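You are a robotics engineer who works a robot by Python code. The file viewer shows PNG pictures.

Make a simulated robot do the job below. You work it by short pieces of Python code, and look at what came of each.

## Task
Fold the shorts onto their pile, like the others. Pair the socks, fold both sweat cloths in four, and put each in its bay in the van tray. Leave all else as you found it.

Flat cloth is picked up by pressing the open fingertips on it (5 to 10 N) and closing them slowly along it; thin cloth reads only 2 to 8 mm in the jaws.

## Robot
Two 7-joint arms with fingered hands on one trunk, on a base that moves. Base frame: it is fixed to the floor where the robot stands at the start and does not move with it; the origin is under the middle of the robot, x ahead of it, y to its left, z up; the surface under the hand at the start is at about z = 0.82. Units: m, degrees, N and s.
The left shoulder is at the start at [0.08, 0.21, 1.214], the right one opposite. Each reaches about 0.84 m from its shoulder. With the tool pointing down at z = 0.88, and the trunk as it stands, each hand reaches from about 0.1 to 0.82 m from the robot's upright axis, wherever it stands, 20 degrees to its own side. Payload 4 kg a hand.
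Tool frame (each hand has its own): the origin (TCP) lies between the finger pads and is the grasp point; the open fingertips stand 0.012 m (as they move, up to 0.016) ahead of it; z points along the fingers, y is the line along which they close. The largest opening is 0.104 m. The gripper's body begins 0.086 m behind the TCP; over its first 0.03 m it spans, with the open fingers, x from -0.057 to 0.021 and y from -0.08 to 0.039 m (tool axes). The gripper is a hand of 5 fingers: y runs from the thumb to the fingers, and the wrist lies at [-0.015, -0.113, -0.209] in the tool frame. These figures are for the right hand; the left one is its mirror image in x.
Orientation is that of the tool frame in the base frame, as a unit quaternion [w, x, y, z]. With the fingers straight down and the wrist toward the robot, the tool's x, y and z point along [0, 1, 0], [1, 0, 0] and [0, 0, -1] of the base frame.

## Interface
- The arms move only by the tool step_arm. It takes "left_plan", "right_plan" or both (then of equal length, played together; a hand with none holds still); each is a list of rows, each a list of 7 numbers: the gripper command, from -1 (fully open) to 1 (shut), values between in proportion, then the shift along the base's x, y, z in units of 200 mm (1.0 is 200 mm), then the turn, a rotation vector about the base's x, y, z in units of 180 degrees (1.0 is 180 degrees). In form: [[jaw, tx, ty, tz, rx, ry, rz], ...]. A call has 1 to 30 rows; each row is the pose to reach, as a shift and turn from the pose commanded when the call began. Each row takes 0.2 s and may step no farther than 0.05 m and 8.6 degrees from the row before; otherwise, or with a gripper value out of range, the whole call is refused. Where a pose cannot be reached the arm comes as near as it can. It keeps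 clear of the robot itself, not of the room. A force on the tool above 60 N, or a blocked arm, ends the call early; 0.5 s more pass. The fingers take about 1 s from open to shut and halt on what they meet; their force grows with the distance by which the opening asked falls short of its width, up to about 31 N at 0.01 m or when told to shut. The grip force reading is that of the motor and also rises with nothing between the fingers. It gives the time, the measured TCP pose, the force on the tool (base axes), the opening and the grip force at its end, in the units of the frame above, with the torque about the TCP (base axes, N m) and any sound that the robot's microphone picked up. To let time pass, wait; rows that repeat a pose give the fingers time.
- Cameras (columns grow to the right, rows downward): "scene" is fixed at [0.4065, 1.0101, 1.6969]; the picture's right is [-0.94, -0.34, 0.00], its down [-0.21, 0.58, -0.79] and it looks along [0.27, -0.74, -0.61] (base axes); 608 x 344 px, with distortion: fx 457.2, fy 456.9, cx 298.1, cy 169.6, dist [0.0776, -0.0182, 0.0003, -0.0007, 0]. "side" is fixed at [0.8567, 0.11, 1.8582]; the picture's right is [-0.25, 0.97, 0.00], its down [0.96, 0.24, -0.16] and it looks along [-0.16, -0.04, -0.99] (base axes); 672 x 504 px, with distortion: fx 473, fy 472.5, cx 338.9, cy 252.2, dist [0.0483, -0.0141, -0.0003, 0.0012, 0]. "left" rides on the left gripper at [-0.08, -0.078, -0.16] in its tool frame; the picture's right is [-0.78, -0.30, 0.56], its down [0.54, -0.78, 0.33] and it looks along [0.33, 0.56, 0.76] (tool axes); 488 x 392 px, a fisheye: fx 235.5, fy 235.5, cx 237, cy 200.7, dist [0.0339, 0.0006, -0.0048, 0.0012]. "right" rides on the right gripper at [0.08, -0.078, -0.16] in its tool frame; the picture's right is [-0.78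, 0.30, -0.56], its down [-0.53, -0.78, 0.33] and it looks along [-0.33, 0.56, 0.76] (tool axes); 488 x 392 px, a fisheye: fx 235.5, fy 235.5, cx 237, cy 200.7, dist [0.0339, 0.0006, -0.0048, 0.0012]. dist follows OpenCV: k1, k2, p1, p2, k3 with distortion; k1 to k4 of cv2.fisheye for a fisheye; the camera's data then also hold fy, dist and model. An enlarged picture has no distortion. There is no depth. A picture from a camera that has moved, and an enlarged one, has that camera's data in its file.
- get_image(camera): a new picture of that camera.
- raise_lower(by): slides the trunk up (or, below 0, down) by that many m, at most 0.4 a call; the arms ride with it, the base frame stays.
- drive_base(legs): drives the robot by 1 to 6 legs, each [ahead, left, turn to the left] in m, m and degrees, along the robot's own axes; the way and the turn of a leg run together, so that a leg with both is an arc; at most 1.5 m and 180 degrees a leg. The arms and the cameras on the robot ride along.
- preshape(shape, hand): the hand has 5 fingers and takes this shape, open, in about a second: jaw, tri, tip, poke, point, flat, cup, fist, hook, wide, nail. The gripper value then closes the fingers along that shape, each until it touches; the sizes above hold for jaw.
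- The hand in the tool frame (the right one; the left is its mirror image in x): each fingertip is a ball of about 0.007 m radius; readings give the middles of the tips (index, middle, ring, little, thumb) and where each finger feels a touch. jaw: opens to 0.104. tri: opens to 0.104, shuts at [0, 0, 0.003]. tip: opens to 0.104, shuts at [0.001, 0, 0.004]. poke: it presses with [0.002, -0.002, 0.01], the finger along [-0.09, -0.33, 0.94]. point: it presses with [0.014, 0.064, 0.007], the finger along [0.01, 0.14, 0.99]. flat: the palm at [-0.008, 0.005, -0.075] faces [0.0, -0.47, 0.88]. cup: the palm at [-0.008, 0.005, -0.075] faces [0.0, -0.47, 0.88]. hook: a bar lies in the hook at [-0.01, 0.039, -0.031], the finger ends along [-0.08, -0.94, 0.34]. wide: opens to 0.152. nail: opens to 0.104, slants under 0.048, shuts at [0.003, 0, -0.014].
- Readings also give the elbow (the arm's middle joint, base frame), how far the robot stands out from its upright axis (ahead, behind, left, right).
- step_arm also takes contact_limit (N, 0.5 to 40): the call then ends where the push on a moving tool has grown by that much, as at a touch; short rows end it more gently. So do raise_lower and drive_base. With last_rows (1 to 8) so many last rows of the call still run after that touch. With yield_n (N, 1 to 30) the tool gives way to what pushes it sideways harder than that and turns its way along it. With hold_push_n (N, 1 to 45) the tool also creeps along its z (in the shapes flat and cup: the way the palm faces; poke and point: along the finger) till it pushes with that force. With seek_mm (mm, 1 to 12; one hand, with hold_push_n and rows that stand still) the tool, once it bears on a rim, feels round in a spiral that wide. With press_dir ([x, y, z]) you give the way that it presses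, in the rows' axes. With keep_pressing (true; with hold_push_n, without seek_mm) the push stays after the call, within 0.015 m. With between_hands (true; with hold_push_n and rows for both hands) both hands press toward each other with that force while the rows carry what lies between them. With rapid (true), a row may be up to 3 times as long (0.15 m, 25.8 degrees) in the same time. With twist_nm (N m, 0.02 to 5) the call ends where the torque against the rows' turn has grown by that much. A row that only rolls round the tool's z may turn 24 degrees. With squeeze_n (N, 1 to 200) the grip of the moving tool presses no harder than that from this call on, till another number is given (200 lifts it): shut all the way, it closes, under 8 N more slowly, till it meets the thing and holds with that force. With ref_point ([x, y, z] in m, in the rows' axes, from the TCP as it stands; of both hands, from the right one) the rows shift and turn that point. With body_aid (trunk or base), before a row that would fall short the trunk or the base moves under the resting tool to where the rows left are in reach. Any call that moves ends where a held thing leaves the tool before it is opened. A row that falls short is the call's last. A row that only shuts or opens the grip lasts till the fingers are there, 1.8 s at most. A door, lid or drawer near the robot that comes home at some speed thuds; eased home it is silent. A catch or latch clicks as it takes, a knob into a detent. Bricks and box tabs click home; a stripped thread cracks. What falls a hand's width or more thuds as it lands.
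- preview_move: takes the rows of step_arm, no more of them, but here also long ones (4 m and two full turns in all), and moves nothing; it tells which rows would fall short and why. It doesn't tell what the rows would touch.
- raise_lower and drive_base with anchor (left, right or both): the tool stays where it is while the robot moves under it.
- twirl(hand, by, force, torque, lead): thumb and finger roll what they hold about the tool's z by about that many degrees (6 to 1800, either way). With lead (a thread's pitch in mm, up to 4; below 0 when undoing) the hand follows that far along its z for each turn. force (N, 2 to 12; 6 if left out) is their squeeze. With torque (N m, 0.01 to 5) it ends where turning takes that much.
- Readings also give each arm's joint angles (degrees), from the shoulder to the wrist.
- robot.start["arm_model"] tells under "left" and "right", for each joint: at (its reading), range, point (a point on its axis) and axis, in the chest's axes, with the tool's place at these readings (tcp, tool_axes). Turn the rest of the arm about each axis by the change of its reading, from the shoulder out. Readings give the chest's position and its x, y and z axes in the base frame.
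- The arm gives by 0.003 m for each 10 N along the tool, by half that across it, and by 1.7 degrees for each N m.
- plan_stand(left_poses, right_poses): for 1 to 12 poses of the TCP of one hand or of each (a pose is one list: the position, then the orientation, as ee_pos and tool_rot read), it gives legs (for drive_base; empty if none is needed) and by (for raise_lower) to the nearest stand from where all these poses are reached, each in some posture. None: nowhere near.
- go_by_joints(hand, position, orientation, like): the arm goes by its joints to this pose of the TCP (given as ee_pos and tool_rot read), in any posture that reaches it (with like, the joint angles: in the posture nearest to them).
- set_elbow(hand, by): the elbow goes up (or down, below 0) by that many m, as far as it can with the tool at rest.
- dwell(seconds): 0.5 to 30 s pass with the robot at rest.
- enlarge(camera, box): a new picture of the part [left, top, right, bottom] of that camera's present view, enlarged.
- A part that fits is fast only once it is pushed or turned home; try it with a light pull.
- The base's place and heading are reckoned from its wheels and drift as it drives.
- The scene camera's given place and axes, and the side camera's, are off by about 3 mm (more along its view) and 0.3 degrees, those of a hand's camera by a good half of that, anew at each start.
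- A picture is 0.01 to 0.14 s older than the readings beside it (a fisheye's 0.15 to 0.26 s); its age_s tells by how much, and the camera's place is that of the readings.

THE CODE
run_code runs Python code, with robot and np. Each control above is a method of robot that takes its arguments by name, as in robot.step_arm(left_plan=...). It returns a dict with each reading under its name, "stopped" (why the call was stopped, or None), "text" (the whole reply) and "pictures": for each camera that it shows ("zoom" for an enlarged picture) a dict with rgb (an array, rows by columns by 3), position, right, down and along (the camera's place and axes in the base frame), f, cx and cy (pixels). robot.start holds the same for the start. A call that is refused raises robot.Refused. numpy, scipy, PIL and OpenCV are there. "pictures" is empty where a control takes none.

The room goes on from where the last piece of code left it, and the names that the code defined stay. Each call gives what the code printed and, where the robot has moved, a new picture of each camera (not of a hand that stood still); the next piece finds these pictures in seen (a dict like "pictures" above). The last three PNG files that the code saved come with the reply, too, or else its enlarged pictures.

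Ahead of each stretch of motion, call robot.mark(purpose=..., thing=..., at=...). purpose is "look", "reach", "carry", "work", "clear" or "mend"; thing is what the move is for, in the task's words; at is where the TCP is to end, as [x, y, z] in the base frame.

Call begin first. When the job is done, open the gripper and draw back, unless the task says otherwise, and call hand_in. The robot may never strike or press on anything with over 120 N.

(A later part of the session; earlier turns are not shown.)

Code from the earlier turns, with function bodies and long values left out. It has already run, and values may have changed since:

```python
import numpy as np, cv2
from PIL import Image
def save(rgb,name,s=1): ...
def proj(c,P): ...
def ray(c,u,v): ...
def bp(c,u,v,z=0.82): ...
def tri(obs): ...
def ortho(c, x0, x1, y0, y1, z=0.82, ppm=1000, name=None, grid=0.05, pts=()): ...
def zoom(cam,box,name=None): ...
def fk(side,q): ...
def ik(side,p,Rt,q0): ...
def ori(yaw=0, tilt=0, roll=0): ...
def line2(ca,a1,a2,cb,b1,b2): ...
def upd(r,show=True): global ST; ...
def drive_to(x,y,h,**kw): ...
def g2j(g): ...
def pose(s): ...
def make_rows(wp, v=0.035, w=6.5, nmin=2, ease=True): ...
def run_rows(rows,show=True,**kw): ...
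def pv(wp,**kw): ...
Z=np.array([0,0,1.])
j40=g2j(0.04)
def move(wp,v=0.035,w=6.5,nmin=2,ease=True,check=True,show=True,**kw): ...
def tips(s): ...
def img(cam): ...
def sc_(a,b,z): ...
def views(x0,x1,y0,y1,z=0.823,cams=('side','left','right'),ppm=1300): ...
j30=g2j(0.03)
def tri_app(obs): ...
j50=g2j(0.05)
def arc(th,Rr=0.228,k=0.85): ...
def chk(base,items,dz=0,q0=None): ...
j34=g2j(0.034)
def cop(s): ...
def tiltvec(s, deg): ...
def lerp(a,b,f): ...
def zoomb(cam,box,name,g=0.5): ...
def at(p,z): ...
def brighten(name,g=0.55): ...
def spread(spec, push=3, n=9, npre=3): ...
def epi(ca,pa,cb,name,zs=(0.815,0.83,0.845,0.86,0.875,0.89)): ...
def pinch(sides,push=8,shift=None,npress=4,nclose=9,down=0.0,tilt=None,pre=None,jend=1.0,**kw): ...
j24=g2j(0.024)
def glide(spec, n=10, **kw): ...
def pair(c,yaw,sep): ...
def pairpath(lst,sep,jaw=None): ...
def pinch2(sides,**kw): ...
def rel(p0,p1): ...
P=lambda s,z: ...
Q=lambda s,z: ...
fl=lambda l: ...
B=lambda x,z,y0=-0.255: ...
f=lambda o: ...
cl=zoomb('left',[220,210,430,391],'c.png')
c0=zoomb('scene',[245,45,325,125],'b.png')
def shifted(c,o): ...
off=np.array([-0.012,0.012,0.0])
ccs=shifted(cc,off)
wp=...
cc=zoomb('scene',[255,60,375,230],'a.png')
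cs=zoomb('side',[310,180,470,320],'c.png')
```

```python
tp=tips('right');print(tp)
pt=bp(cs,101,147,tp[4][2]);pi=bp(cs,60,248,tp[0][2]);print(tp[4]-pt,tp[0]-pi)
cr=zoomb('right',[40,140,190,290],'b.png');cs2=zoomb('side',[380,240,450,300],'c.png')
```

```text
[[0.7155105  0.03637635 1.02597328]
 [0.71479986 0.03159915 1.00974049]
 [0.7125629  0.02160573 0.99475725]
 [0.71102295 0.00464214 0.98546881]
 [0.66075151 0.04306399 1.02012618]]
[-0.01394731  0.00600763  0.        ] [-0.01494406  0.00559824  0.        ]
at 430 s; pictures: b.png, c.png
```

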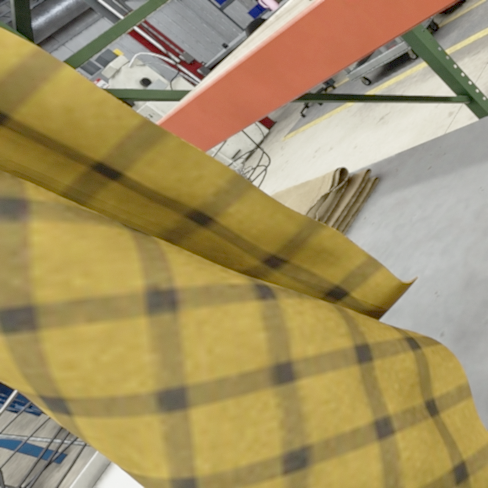

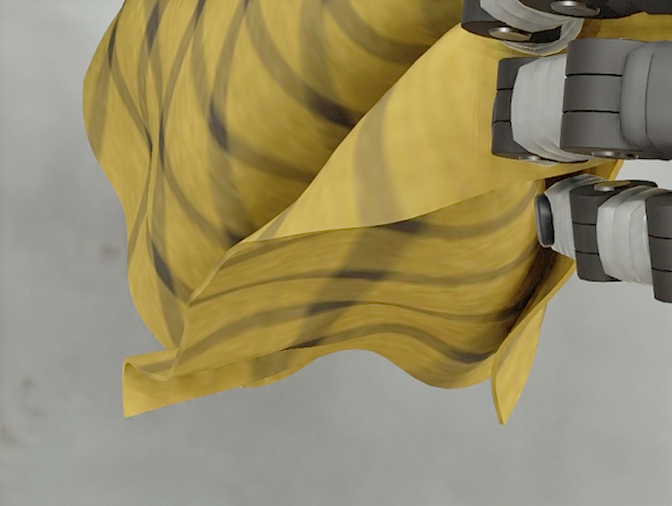

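```python
off=np.array([-0.0145,0.006,0.0]);css=shifted(cs2,off)
from PIL import ImageDraw
im=Image.fromarray(brighten(cs2['rgb']) if False else np.array(Image.open('c.png')));dr=ImageDraw.Draw(im)
cols=['red','lime','cyan','magenta','white','orange','blue']
for k,(u,v) in enumerate([(415,279),(378,262),(322,228),(245,180),(150,122),(336,294),(273,262)]):
    dvec=ray(cr,u,v);pts=[np.asarray(cr['position'])+dvec*t for t in np.arange(0.22,0.45,0.01)]
    uv=proj(css,np.array(pts))
    for Pq,q in zip(pts,uv):
        if 0<q[0]<672 and 0<q[1]<506:
            dr.ellipse([q[0]-2,q[1]-2,q[0]+2,q[1]+2],fill=cols[k])
    print(k,[(np.round(Pq,3).tolist(),np.round(q).tolist()) for Pq,q in zip(pts,uv) if 100<q[0]<260 and 280<q[1]<440][:6])
im.save('a.png')
```

```text
0 [([0.737, 0.181, 1.0], [109.0, 348.0]), ([0.741, 0.189, 0.996], [136.0, 379.0]), ([0.746, 0.196, 0.991], [163.0, 410.0])]
1 [([0.729, 0.176, 1.029], [106.0, 292.0]), ([0.734, 0.184, 1.025], [136.0, 324.0]), ([0.738, 0.192, 1.021], [166.0, 356.0]), ([0.743, 0.2, 1.017], [195.0, 388.0]), ([0.747, 0.208, 1.013], [225.0, 420.0])]
2 [([0.733, 0.187, 1.06], [171.0, 306.0]), ([0.737, 0.195, 1.057], [204.0, 340.0]), ([0.742, 0.203, 1.054], [237.0, 374.0])]
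3 [([0.736, 0.196, 1.101], [241.0, 309.0])]
4 []
5 []
6 []
at 430 s; pictures: a.png
```

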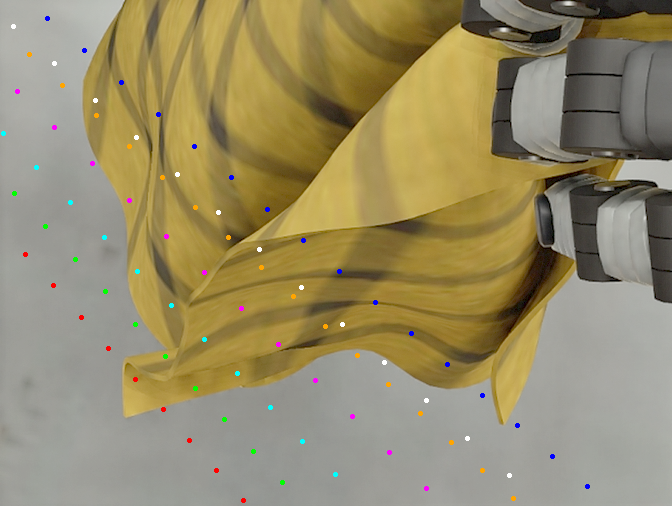

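```python
Rg=ori(12,0,78);a=Rg[:,2];print(a)
Gp=np.array([0.738,0.2037,1.031])
robot.mark(purpose='reach',thing='yellow sweat cloth',at=Gp.round(3).tolist())
r=move({'right':[([0.735,0.10,1.04],ori(3,0,75),j30),(Gp-a*0.036,Rg,j24)]},v=0.018,w=5)
tp=tips('right');print(tp)
cs=zoomb('side',[355,235,445,310],'a.png');cr=zoomb('right',[130,130,290,310],'b.png')
```

```text
[-0.20336832  0.95677273 -0.20791169]
left [0.6894 0.2203 1.26  ] F [-0.3, -0.1, -0.9] gap 0.0079 grip 12.0 elb [0.49  0.372 1.143] q [  21.   81.    1.   50.   88. -112.  -51.]
right [0.7429 0.1707 1.0379] F [-0.6, 0.5, 0.0] gap 0.0265 grip 0.0 elb [ 0.394 -0.14   0.997] q [ -3.  48. -20.  55.  84. -52.  14.]
t 432.3 base [0.1182, 0.0821, -3.5] chest z 1.2108 stopped None
[[0.75966404 0.17941644 1.04270423]
 [0.76092151 0.17562588 1.02575665]
 [0.76384095 0.16887278 1.00989593]
 [0.76852948 0.15582944 0.99703906]
 [0.72334974 0.16932793 1.03698642]]
at 433 s; pictures: scene, right, side, a.png, b.png
```

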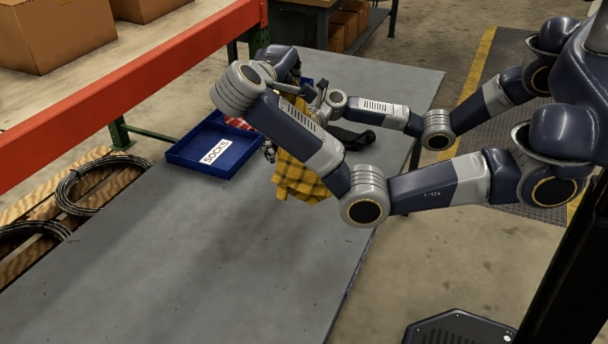

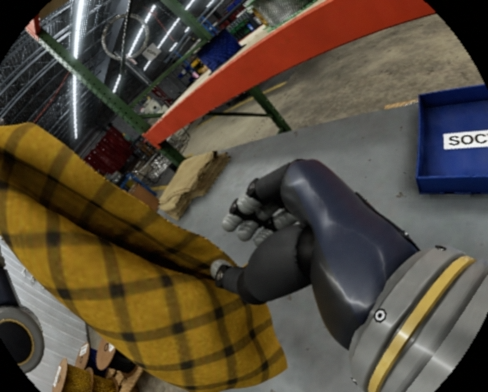

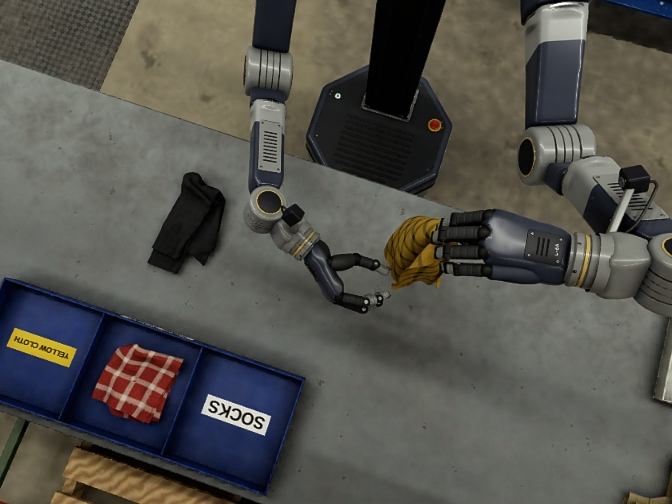

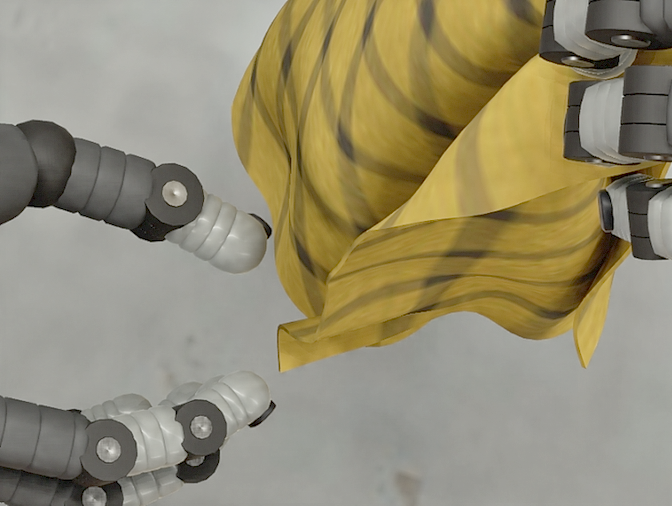

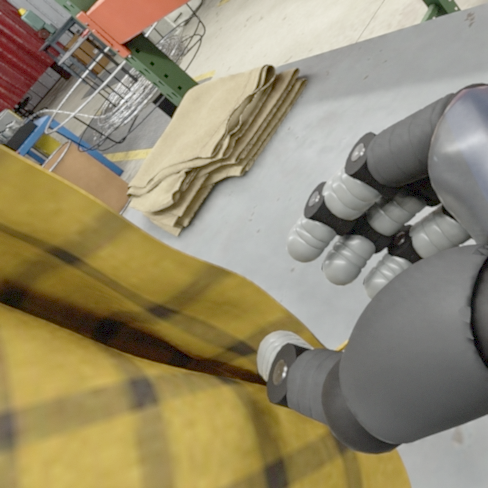

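```python
p0=pose('right')[0];yv=Rg[:,1];print(yv)
robot.mark(purpose='reach',thing='yellow sweat cloth',at=(p0+yv*0.009+a*0.031).round(3).tolist())
r=move({'right':[(p0+yv*0.009+a*0.008,Rg,j24),(p0+yv*0.009+a*0.031,Rg,j24)]},v=0.007)
tp=tips('right');print(tp)
cs=zoomb('side',[365,235,455,310],'a.png');cr=zoomb('right',[150,160,290,320],'b.png')
```

```text
[0.9781476  0.20791169 0.        ]
left [0.6894 0.2205 1.26  ] F [-0.1, 0.1, -0.4] gap 0.0079 grip 11.9 elb [0.49  0.372 1.143] q [  21.   81.    1.   50.   88. -112.  -51.]
right [0.7464 0.2009 1.0318] F [0.3, -0.2, 0.0] gap 0.0265 grip 0.1 elb [ 0.397 -0.126  0.999] q [ -7.  49. -19.  51.  84. -49.  13.]
t 435.0 base [0.1182, 0.0821, -3.5] chest z 1.2108 stopped None
[[0.76316404 0.20961644 1.03660423]
 [0.76442151 0.20582588 1.01965665]
 [0.76734095 0.19907278 1.00379593]
 [0.77202948 0.18602944 0.99093906]
 [0.72684974 0.19952793 1.03088642]]
at 435 s; pictures: scene, right, side, a.png, b.png
```

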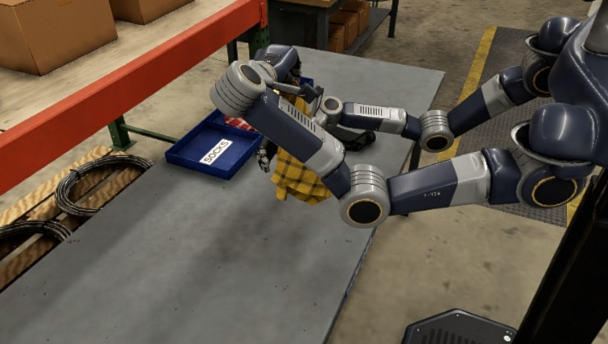

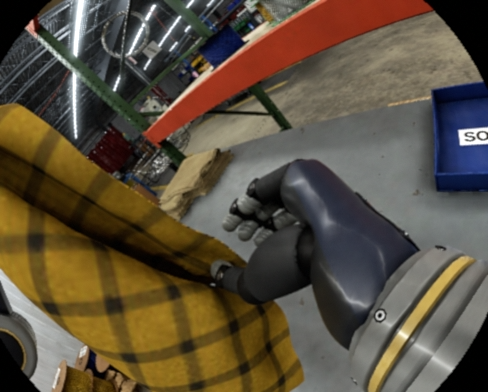

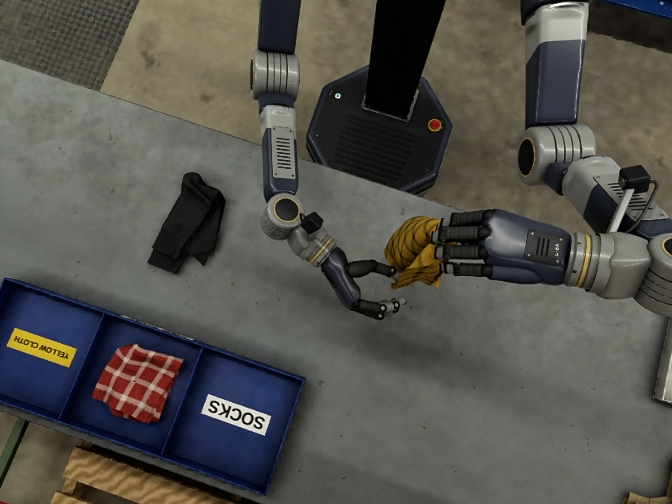

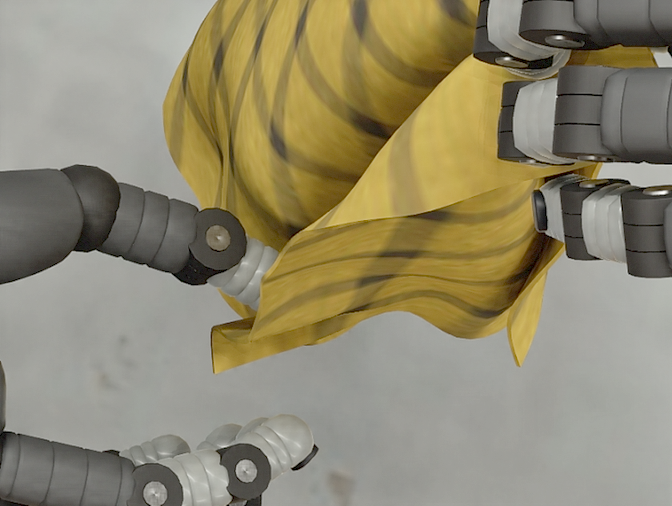

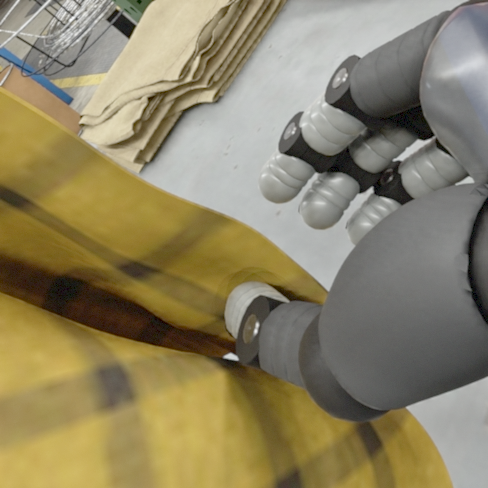

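```python
l=[]
for i in range(5):
    fq=(i+1)/5;l.append([j24+(1-j24)*fq,*((a*0.005*min(1,2*fq)-yv*0.008*fq)/0.2),0,0,0])
l.append(list(l[-1]))
r=run_rows({'right_plan':fl(l)},squeeze_n=12)
print(tips('right'))
cs=zoomb('side',[365,235,455,310],'a.png');cr=zoomb('right',[150,160,290,320],'b.png')
```

```text
left [0.6894 0.2205 1.26  ] F [0.4, 0.0, -0.4] gap 0.0079 grip 12.6 elb [0.49  0.372 1.143] q [  21.   81.    1.   50.   88. -112.  -51.]
right [0.7379 0.2056 1.0311] F [0.4, -0.5, 0.1] gap 0.0 grip 2.0 elb [ 0.393 -0.127  0.991] q [ -7.  47. -20.  54.  83. -48.  14.]
t 439.7 base [0.1182, 0.0821, -3.5] chest z 1.2108 stopped None
[[0.74187956 0.21335671 1.03548481]
 [0.74079242 0.2085893  1.01925737]
 [0.7385169  0.20078073 1.00320064]
 [0.74301287 0.18532527 0.99195765]
 [0.72819927 0.20742406 1.03033278]]
at 440 s; pictures: scene, right, side, a.png, b.png
```

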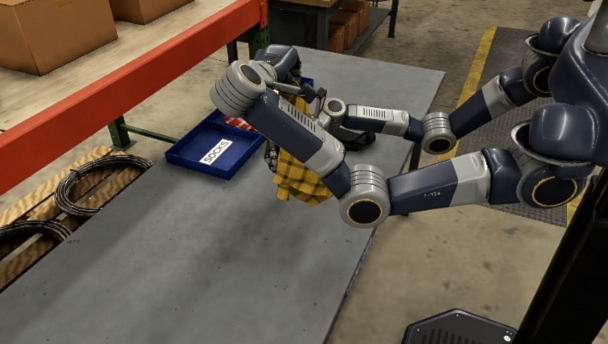

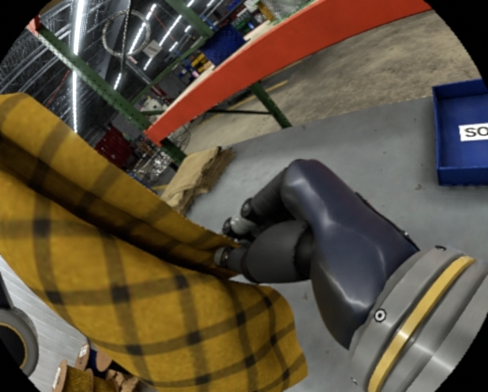

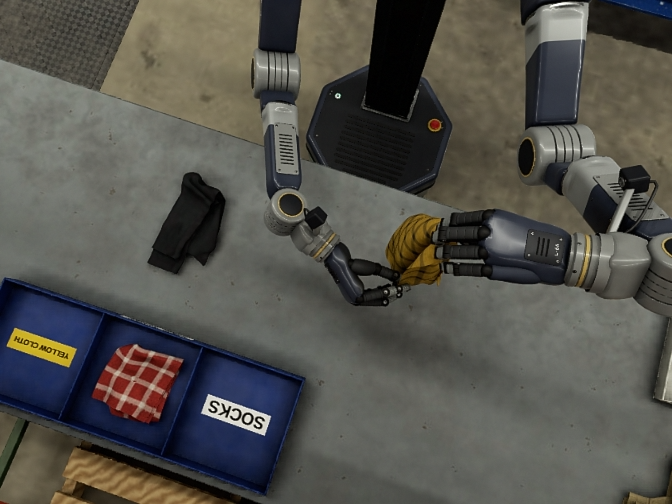

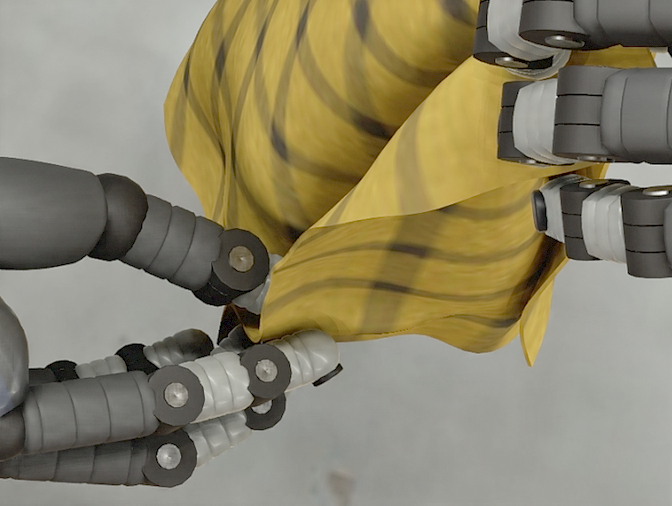

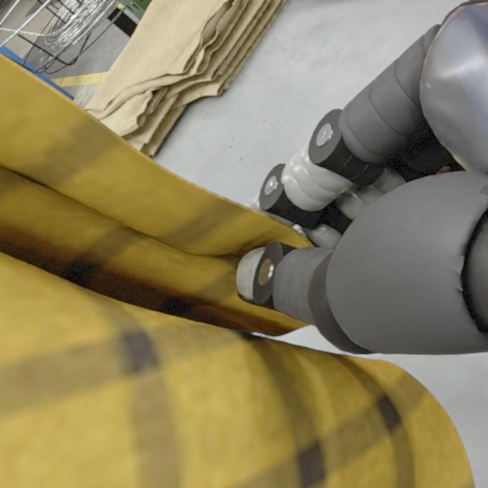

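```python
print(r['text'])
r=run_rows({'right_plan':[[1.0,0,0,0,0,0,0]]*2},squeeze_n=14)
print(r['text'])
```

```text
time: 439.7
left_ee_pos: [0.6894, 0.2205, 1.26]
left_tool_rot: [0.327, 0.945, 0.018, 0.007]
left_ft_force: [0.4, 0.0, -0.4]
left_moment: [-0.01, 0.03, 0.01]
left_finger_gap: 0.0079
left_finger_force: 12.6
left_shape: jaw
left_fingertips: [[-0.0058, 0.0083, 0.003], [0.011, 0.0098, 0.0032], [0.0274, 0.0062, -0.0001], [0.042, 0.0075, -0.0118], [-0.0007, -0.0054, 0.0004]]
left_joint angles: [21.0, 81.0, 0.6, 50.5, 88.2, -111.6, -50.9]
left_elbow: [0.4899, 0.3723, 1.1426]
right_ee_pos: [0.7379, 0.2056, 1.0311]
right_tool_rot: [-0.491, 0.489, 0.603, 0.395]
right_ft_force: [0.4, -0.5, 0.1]
right_moment: [0.01, -0.01, 0.0]
right_finger_gap: 0.0
right_finger_force: 2.0
right_shape: jaw
right_fingertips: [[0.0057, 0.0055, 0.0057], [-0.0111, 0.0035, 0.0047], [-0.0283, -0.0003, 0.001], [-0.0426, 0.0009, -0.0124], [0.0, -0.0091, 0.0039]]
right_joint angles: [-7.2, 47.2, -19.8, 54.2, 83.0, -48.2, 14.4]
right_elbow: [0.3926, -0.1268, 0.9914]
right joints allow a turn about the tool's z of: [90.0, -50.0]
trunk travel left (down, up): [-0.586, 0.254]
robot x, y, heading: [0.1182, 0.0821, -3.5]
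stands out: [0.675, 0.27, 0.442, 0.281]
chest position: [0.1235, 0.0825, 1.2108]
chest axes: [[0.9979, -0.0644, -0.0035], [0.0644, 0.9979, -0.0009], [0.0035, 0.0007, 1.0]]
left [0.6894 0.2205 1.2599] F [0.0, -0.7, -0.1] gap 0.0079 grip 12.0 elb [0.49  0.372 1.143] q [  21.   81.    1.   50.   88. -112.  -51.]
right [0.7378 0.2057 1.0312] F [0.0, 0.3, 0.4] gap 0.0 grip 14.0 elb [ 0.393 -0.127  0.991] q [ -7.  47. -20.  54.  83. -48.  14.]
t 441.1 base [0.1182, 0.0821, -3.5] chest z 1.2108 stopped None
time: 441.1
left_ee_pos: [0.6894, 0.2205, 1.2599]
left_tool_rot: [0.327, 0.945, 0.018, 0.007]
left_ft_force: [0.0, -0.7, -0.1]
left_mean force: [0.09, 0.03, -0.29]
left_moment: [-0.02, 0.03, -0.05]
left_finger_gap: 0.0079
left_finger_force: 12.0
left_shape: jaw
left_fingertips: [[-0.0058, 0.0083, 0.003], [0.011, 0.0098, 0.0032], [0.0274, 0.0062, -0.0001], [0.042, 0.0075, -0.0118], [-0.0007, -0.0054, 0.0004]]
left_joint angles: [21.0, 80.9, 0.6, 50.5, 88.2, -111.6, -50.9]
left_elbow: [0.4899, 0.3723, 1.1426]
right_ee_pos: [0.7378, 0.2057, 1.0312]
right_tool_rot: [-0.491, 0.489, 0.603, 0.395]
right_ft_force: [0.0, 0.3, 0.4]
right_mean force: [-0.18, -0.17, -0.05]
right_moment: [0.03, -0.02, 0.02]
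right_finger_gap: 0.0
right_finger_force: 14.0
right_shape: jaw
right_fingertips: [[0.0063, 0.0027, 0.0036], [-0.0123, 0.0012, 0.0052], [-0.0283, -0.0003, 0.001], [-0.0426, 0.0009, -0.0124], [-0.0011, -0.0087, 0.0036]]
right_joint angles: [-7.2, 47.2, -19.8, 54.2, 83.1, -48.3, 14.4]
right_elbow: [0.3926, -0.1268, 0.9914]
right joints allow a turn about the tool's z of: [90.0, -50.0]
trunk travel left (down, up): [-0.586, 0.254]
robot x, y, heading: [0.1182, 0.0821, -3.5]
stands out: [0.675, 0.27, 0.442, 0.281]
chest position: [0.1235, 0.0825, 1.2108]
chest axes: [[0.9979, -0.0644, -0.0035], [0.0644, 0.9979, -0.0009], [0.0035, 0.0006, 1.0]]
at 441 s; pictures: scene, side
```

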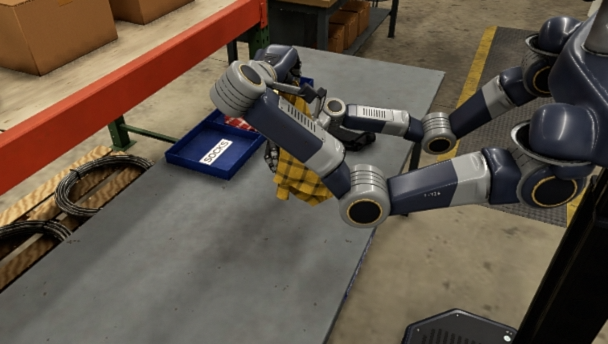

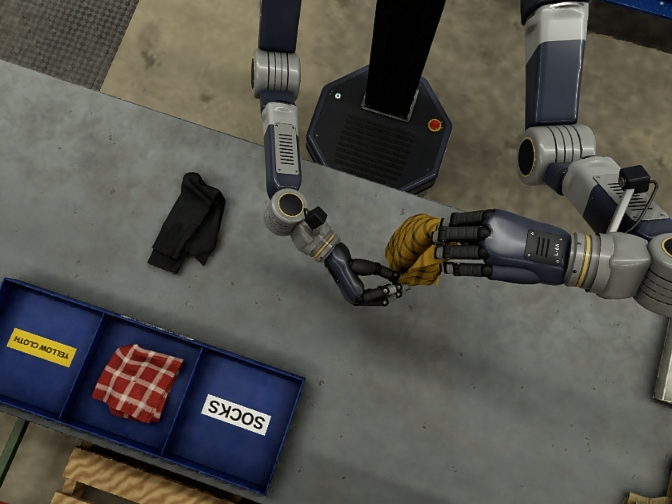

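```python
robot.mark(purpose='work',thing='yellow sweat cloth',at=[0.69,0.016,1.17])
wp={'left':[([0.695,0.23,1.245],ori(-86,38),None),([0.70,0.24,1.205],ori(-84,38),None),([0.705,0.25,1.155],ori(-82,38),None)],
    'right':[([0.725,0.114,1.046],ori(6,3,52),None),([0.709,0.039,1.089],ori(0,9,27),None),([0.692,0.016,1.17],ori(-4,18,5),None)]}
r=move(wp,v=0.022,w=5)
cc=zoomb('scene',[235,50,385,215],'a.png');cs=zoomb('side',[240,170,480,320],'b.png')
```

```text
left [0.7066 0.2487 1.1548] F [-0.4, -0.7, 0.3] gap 0.0077 grip 11.7 elb [0.451 0.403 1.077] q [  29.   67.   -9.   56.   91. -105.  -60.]
right [0.6938 0.0152 1.1707] F [0.2, 1.1, 0.1] gap 0.0 grip 13.6 elb [ 0.46  -0.207  1.114] q [   9.   74.  -44.   96.   22. -101.   48.]
t 445.2 base [0.1182, 0.0821, -3.5] chest z 1.2109 stopped None
at 445 s; pictures: scene, right, left, side, a.png, b.png
```

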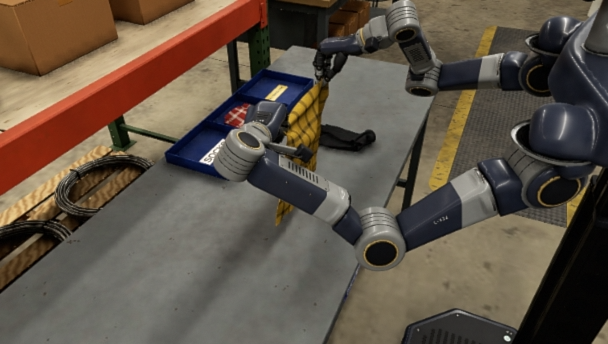

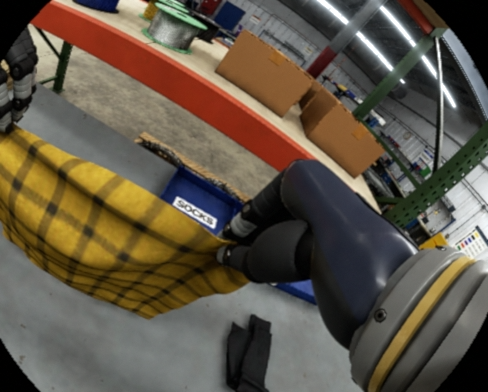

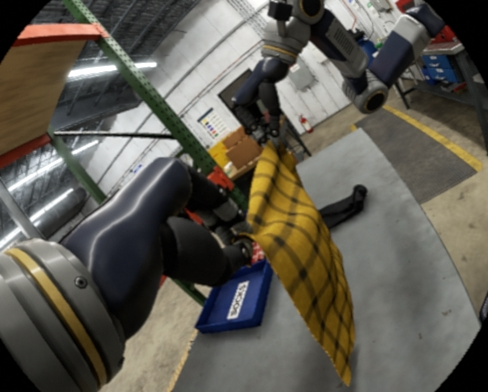

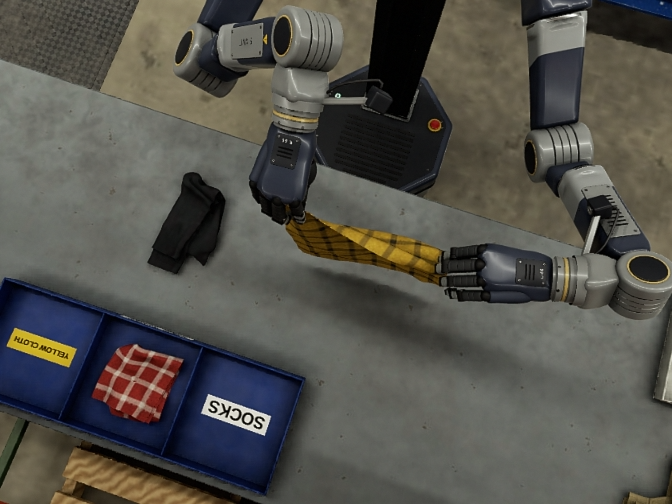

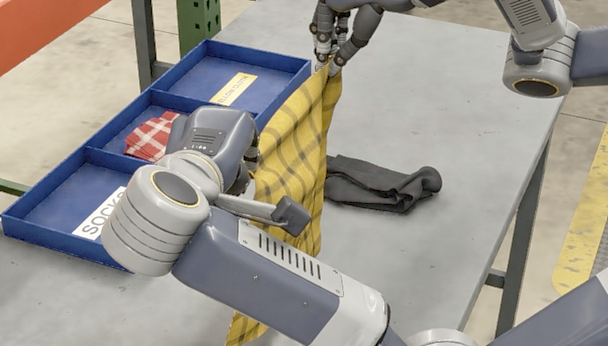

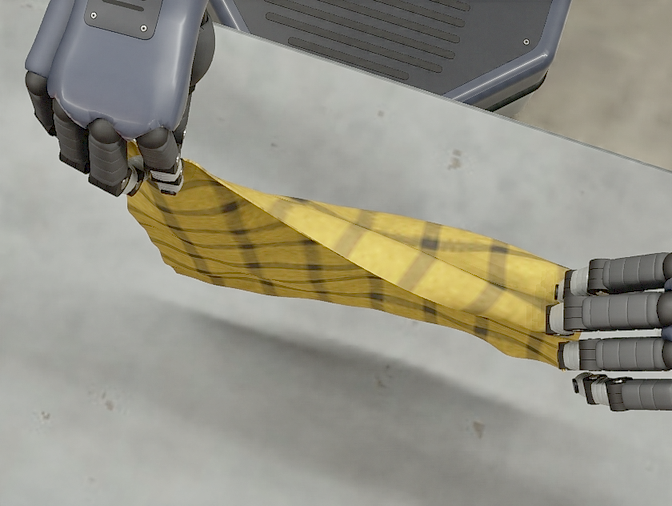

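```python
L_=img('left');R_=img('right');S_=shifted(img('scene'),off);D_=shifted(img('side'),off)
zl=zoomb('left',[300,320,380,391],'a.png');zs=zoomb('scene',[262,195,310,232],'b.png');zr=zoomb('right',[100,240,260,340],'c.png')
print('left bottom');f([(L_,349,386),(S_,276,226)])
print('right bottom');f([(R_,150,319),(shifted(cs,off),178,272)]);f([(R_,150,319),(L_,341,254)])
```

```text
left bottom
[0.7126 0.2891 0.9078] [0.0001 0.0001]
right bottom
[0.7043 0.0029 0.8744] [0.0012 0.0012]
[0.7024 0.0045 0.8894] [0.0028 0.0028]
at 447 s; pictures: a.png, b.png, c.png
```

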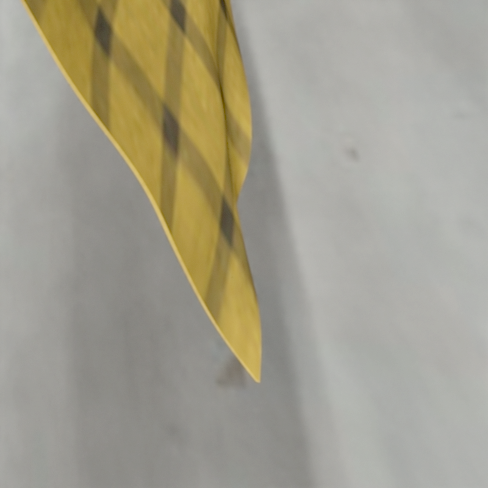

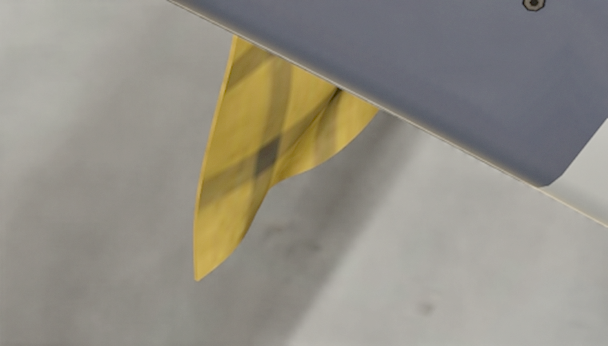

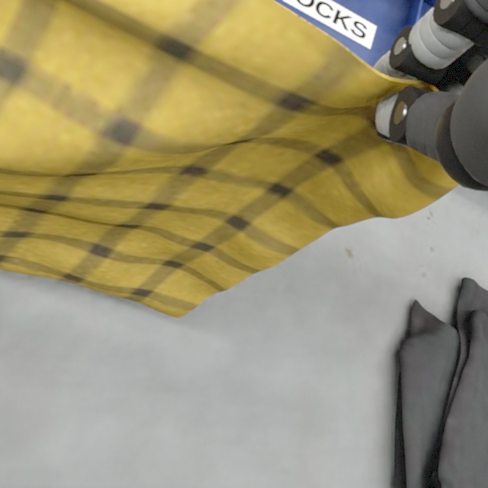

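```python
ty=np.radians(-4);nn=np.array([np.cos(ty),np.sin(ty),0]);mm=np.array([-np.sin(ty),np.cos(ty),0])
E=np.array([0.74,0.133,0])
PL=lambda s,z:E+nn*s+mm*0.1165+Z*z
PR=lambda s,z:E+nn*s-mm*0.1165+Z*z
robot.mark(purpose='work',thing='yellow sweat cloth',at=PL(-0.165,0.925).round(3).tolist())
seq=[(-0.008,1.115,38,22),(0.0,1.088,40,22),(-0.05,1.04,42,20),(-0.11,0.98,45,18),(-0.168,0.922,48,18)]
wp={'left':[(PL(s,z),ori(-80,t1),None) for s,z,t1,t2 in seq],'right':[(PR(s,z+0.030),ori(-4,t2,3),None) for s,z,t1,t2 in seq]}
r=move(wp,v=0.018,w=5)
views(0.48,0.85,-0.10,0.36,0.821,['side'],2000)
cc=zoomb('scene',[250,110,390,240],'a.png')
```

```text
left [0.5791 0.2613 0.9234] F [-0.5, -0.9, -0.3] gap 0.0071 grip 11.8 elb [0.295 0.348 0.928] q [  40.   24.   -7.   73.   90. -110.  -85.]
right [0.5632 0.0272 0.9519] F [0.3, 1.9, -0.6] gap 0.0 grip 13.9 elb [ 0.313 -0.231  0.958] q [ 27.  33. -82. 120. -13. -93.  60.]
t 451.5 base [0.1182, 0.0821, -3.5] chest z 1.212 stopped None
at 452 s; pictures: scene, right, left, side, o1.png, a.png
```

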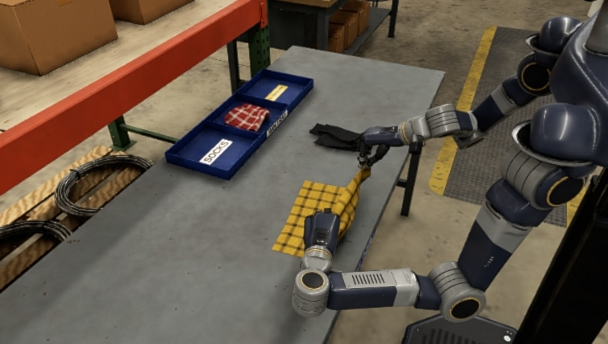

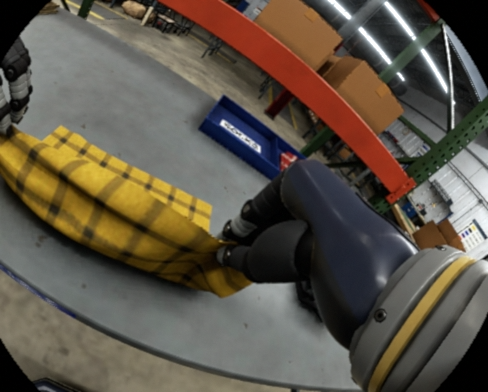

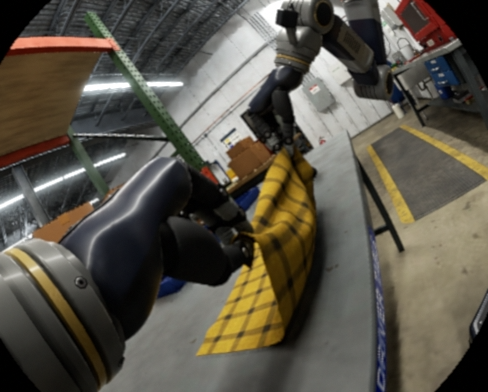

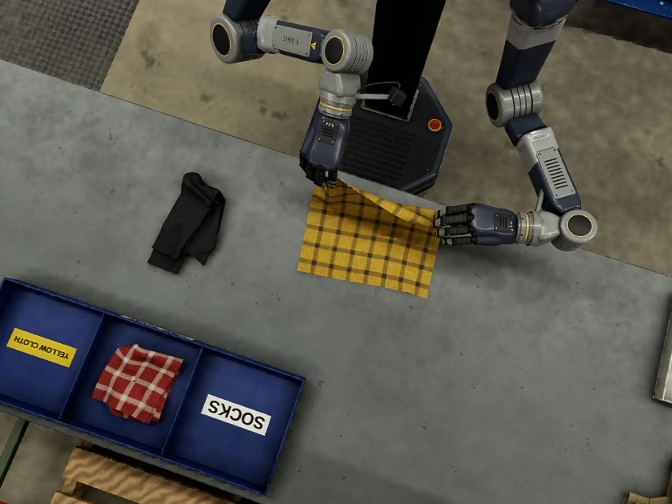

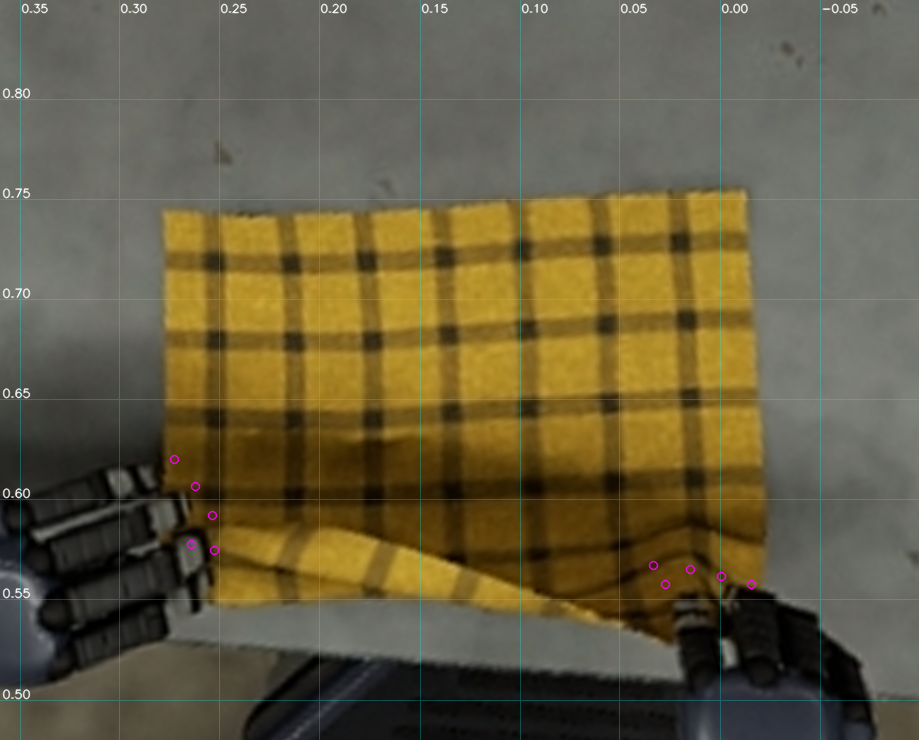

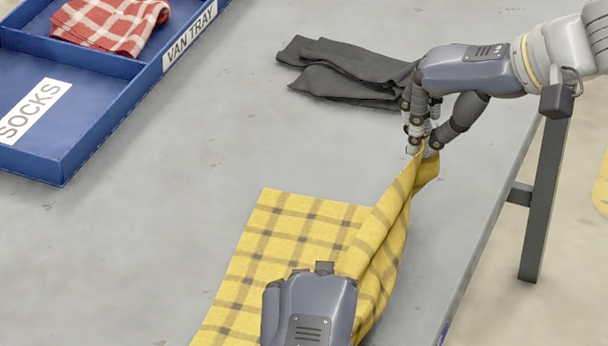

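```python
zl=zoomb('left',[180,310,260,380],'a.png');zr=zoomb('right',[170,175,250,255],'b.png');zr2=zoomb('right',[30,100,100,170],'c.png')
print(bp(img('left'),197,354,0.821),bp(img('right'),211,205,0.821),bp(img('right'),61,125,0.821))
```

```text
[0.73087758 0.28166261 0.821     ] [ 0.73989481 -0.00106618  0.821     ] [0.72598076 0.2880837  0.821     ]
at 452 s; pictures: a.png, b.png, c.png
```

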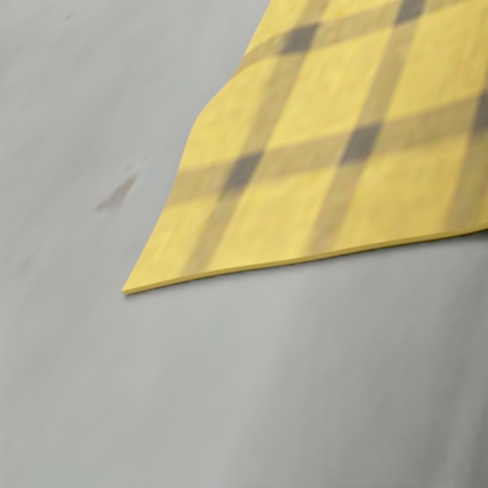

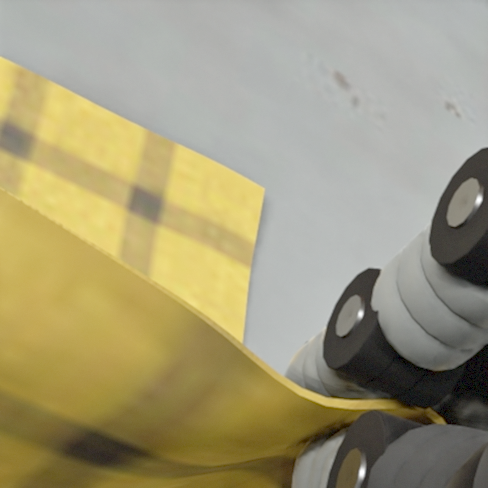

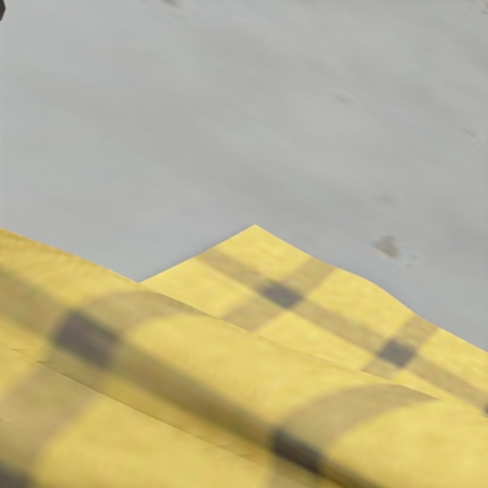

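```python
robot.mark(purpose='work',thing='yellow sweat cloth',at=[0.696,0.271,0.846])
wp={'left':[([0.615,0.265,0.922],ori(-81,50),None),([0.655,0.269,0.902],ori(-83,52),None),([0.683,0.271,0.874],ori(-85,54),None),([0.696,0.271,0.848],ori(-85,54),None)],
    'right':[([0.615,0.032,0.948],ori(-2,12,2),None),([0.675,0.037,0.918],ori(0,5,0),None),([0.712,0.039,0.878],ori(1,-2,0),None),([0.727,0.039,0.846],ori(1,-7,0),None)]}
r=move(wp,v=0.014,w=4)
views(0.52,0.82,-0.08,0.36,0.824,['side'],2200)
zl=zoomb('left',[170,150,350,330],'a.png');zr=zoomb('right',[130,150,300,340],'b.png')
```

```text
PREVIEW left hand would fall short: row 14, 15, 16, 17 (row 14: joint 4 at its end (1 is at the shoulder); short by 0.004 m and 0.0 degrees; the last pose is in reach with the trunk moved by -0.15 m; with body_aid the robot looks for a place from which the rows are in reach)
left fingertips at the last pose, as now bent (base frame): [[0.691, 0.263, 0.853], [0.708, 0.264, 0.854], [0.725, 0.27, 0.852], [0.738, 0.281, 0.86], [0.695, 0.273, 0.843]]
right fingertips at the last pose, as now bent (base frame): [[0.728, 0.046, 0.841], [0.726, 0.028, 0.84], [0.726, 0.012, 0.844], [0.729, -0.003, 0.857], [0.718, 0.039, 0.842]]
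Traceback (most recent call last):
  File "code180", line 4, in <module>
    r=move(wp,v=0.014,w=4)
  File "code12", line 7, in move
    if not t.startswith('every row is in reach'): print('PREVIEW',t);raise RuntimeError('falls short')
                                                                     ^^^^^^^^^^^^^^^^^^^^^^^^^^^^^^^^^
RuntimeError: falls short
at 452 s; pictures: scene, side
```

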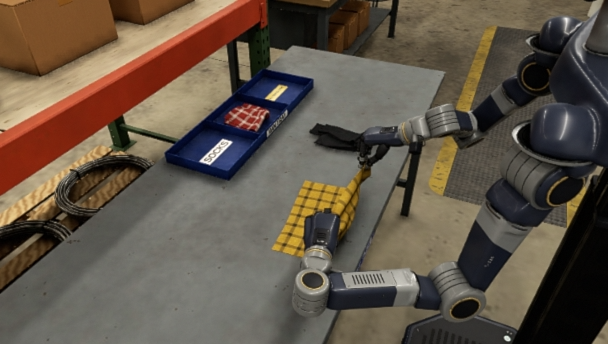

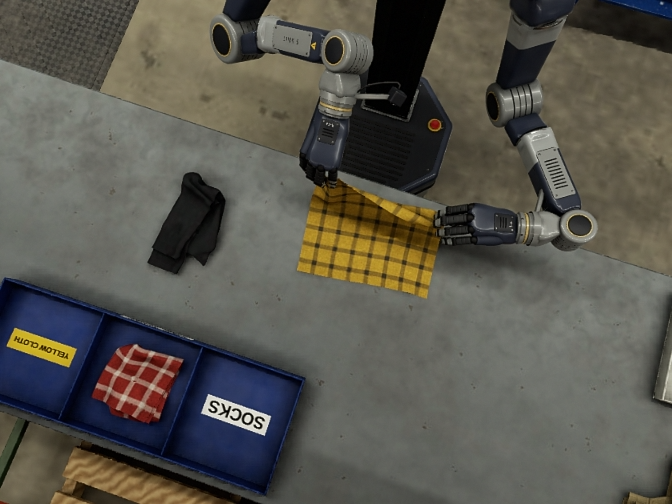

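```python
wp={'left':[([0.615,0.265,0.922],ori(-78,48),None),([0.655,0.269,0.902],ori(-76,48),None),([0.683,0.271,0.874],ori(-74,48),None),([0.696,0.271,0.848],ori(-73,48),None)],
    'right':[([0.615,0.032,0.948],ori(-2,12,2),None),([0.675,0.037,0.918],ori(0,5,0),None),([0.712,0.039,0.878],ori(1,-2,0),None),([0.727,0.039,0.846],ori(1,-7,0),None)]}
r=move(wp,v=0.014,w=4)
views(0.52,0.82,-0.08,0.36,0.824,['side'],2200)
zl=zoomb('left',[170,150,350,330],'a.png');zr=zoomb('right',[130,150,300,340],'b.png')
```

```text
left [0.6961 0.2724 0.8474] F [0.6, 0.1, 0.3] gap 0.007 grip 11.7 elb [0.372 0.378 0.973] q [  32.   42.   -6.   31.   88.  -96. -108.]
right [0.7253 0.0385 0.8442] F [0.4, -0.7, 0.7] gap 0.0 grip 14.0 elb [ 0.415 -0.184  1.029] q [  4.  54. -58.  61.  24. -72.  42.]
t 455.5 base [0.1182, 0.0821, -3.5] chest z 1.2108 stopped None
at 456 s; pictures: scene, right, left, side, o1.png, a.png, b.png
```

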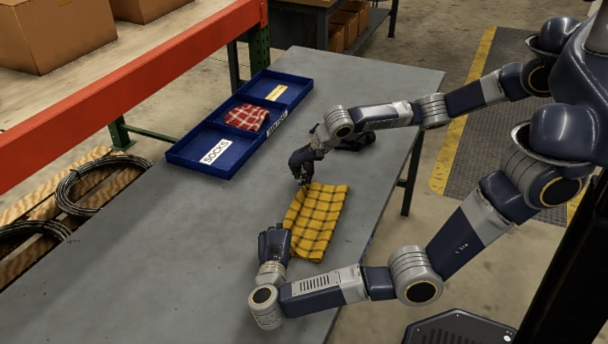

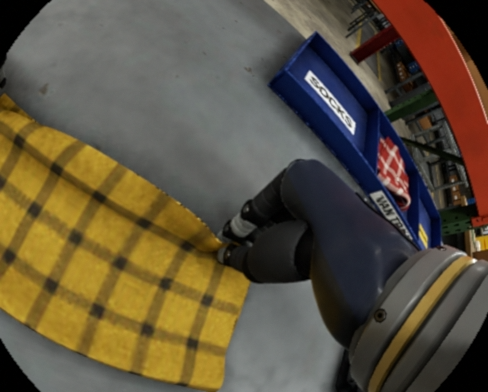

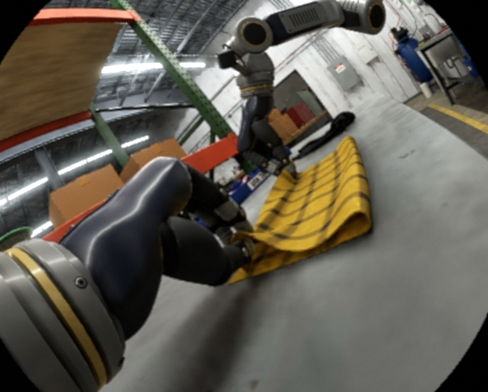

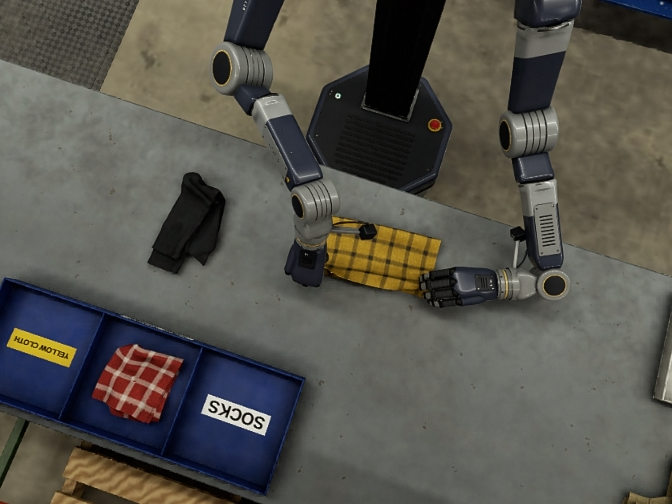

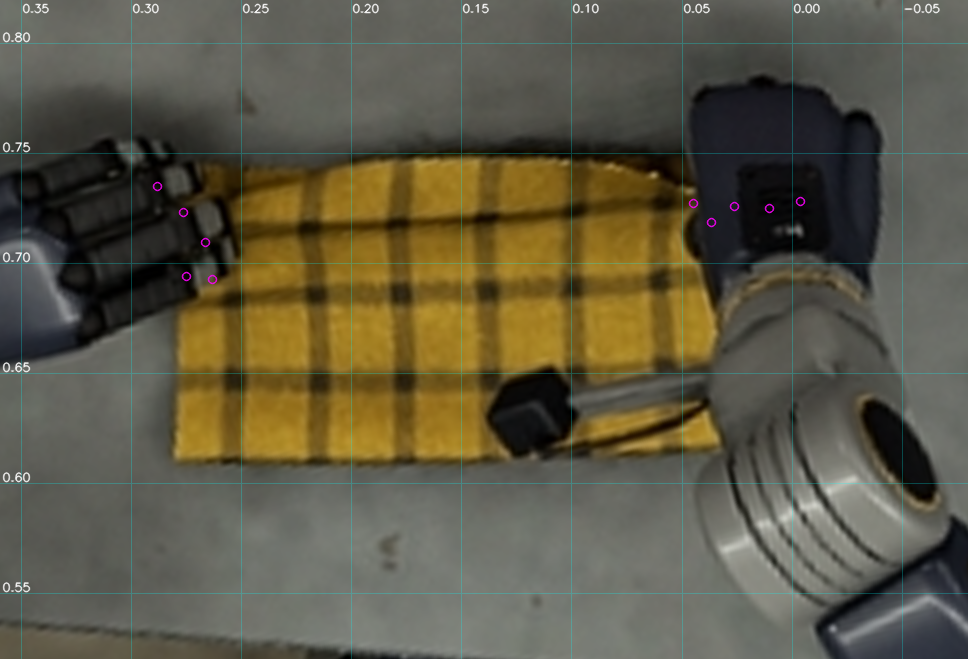

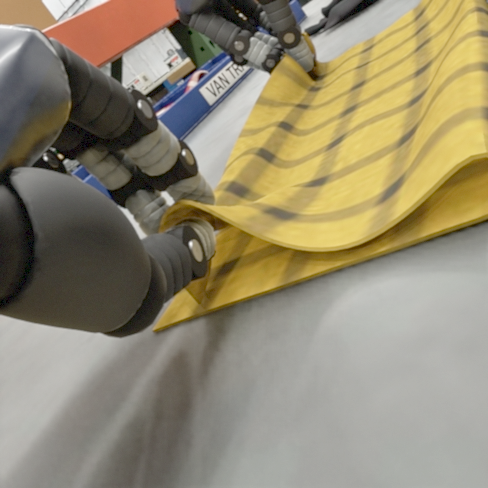

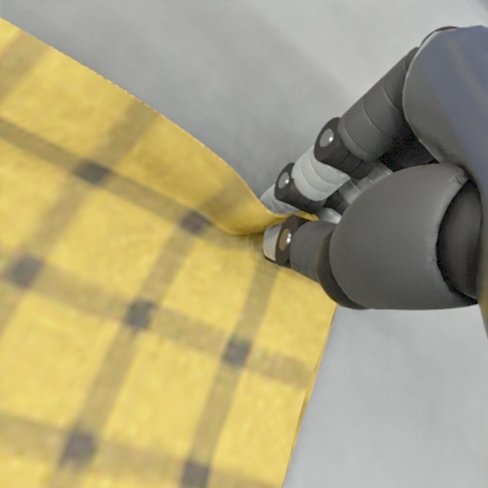

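```python
pl,Rl=pose('left');pr,Rr=pose('right');j20=g2j(0.022)
robot.mark(purpose='clear',thing='yellow sweat cloth',at=[0.69,0.36,0.93])
hl=np.array([np.cos(np.radians(-73)),np.sin(np.radians(-73)),0])
wp={'left':[(pl+Rl[:,1]*0.007+[0.002,0,0],None,j20),(pl+Rl[:,1]*0.008+[0.004,0,0]-hl*0.004,None,j20),(pl+Rl[:,1]*0.008+[0.012,0,0.002]-hl*0.035,None,j24),([0.69,0.35,0.89],ori(-62,36),j30),([0.66,0.40,0.95],ori(-42,14),j50)],
    'right':[(pr+[0.008,0,0],None,j20),(pr+[0.014,0,0.004],None,j30),(pr+[0.016,0,0.028],ori(3,-5),j34),([0.725,0.04,0.905],ori(15,0),j40),([0.70,0.05,0.92],ori(35,2),j40)]}
r=move(wp,v=0.014,w=5,nmin=3)
views(0.52,0.82,-0.08,0.36,0.824,['side','right'],2200)
cc=zoomb('scene',[260,165,370,275],'a.png')
```

```text
left [0.6603 0.4005 0.951 ] F [-0.2, -0.2, 0.1] gap 0.0492 grip 0.2 elb [0.323 0.405 0.962] q [ 48.  37. -15.  85.  57. -94. -54.]
right [0.7004 0.05   0.9215] F [-0.5, -0.1, 0.5] gap 0.0378 grip 0.0 elb [ 0.405 -0.232  1.035] q [ 16.  55. -60.  78.  44. -67.   7.]
t 459.0 base [0.1182, 0.0821, -3.5] chest z 1.2115 stopped None
at 459 s; pictures: scene, right, left, side, o1.png, o2.png, a.png
```

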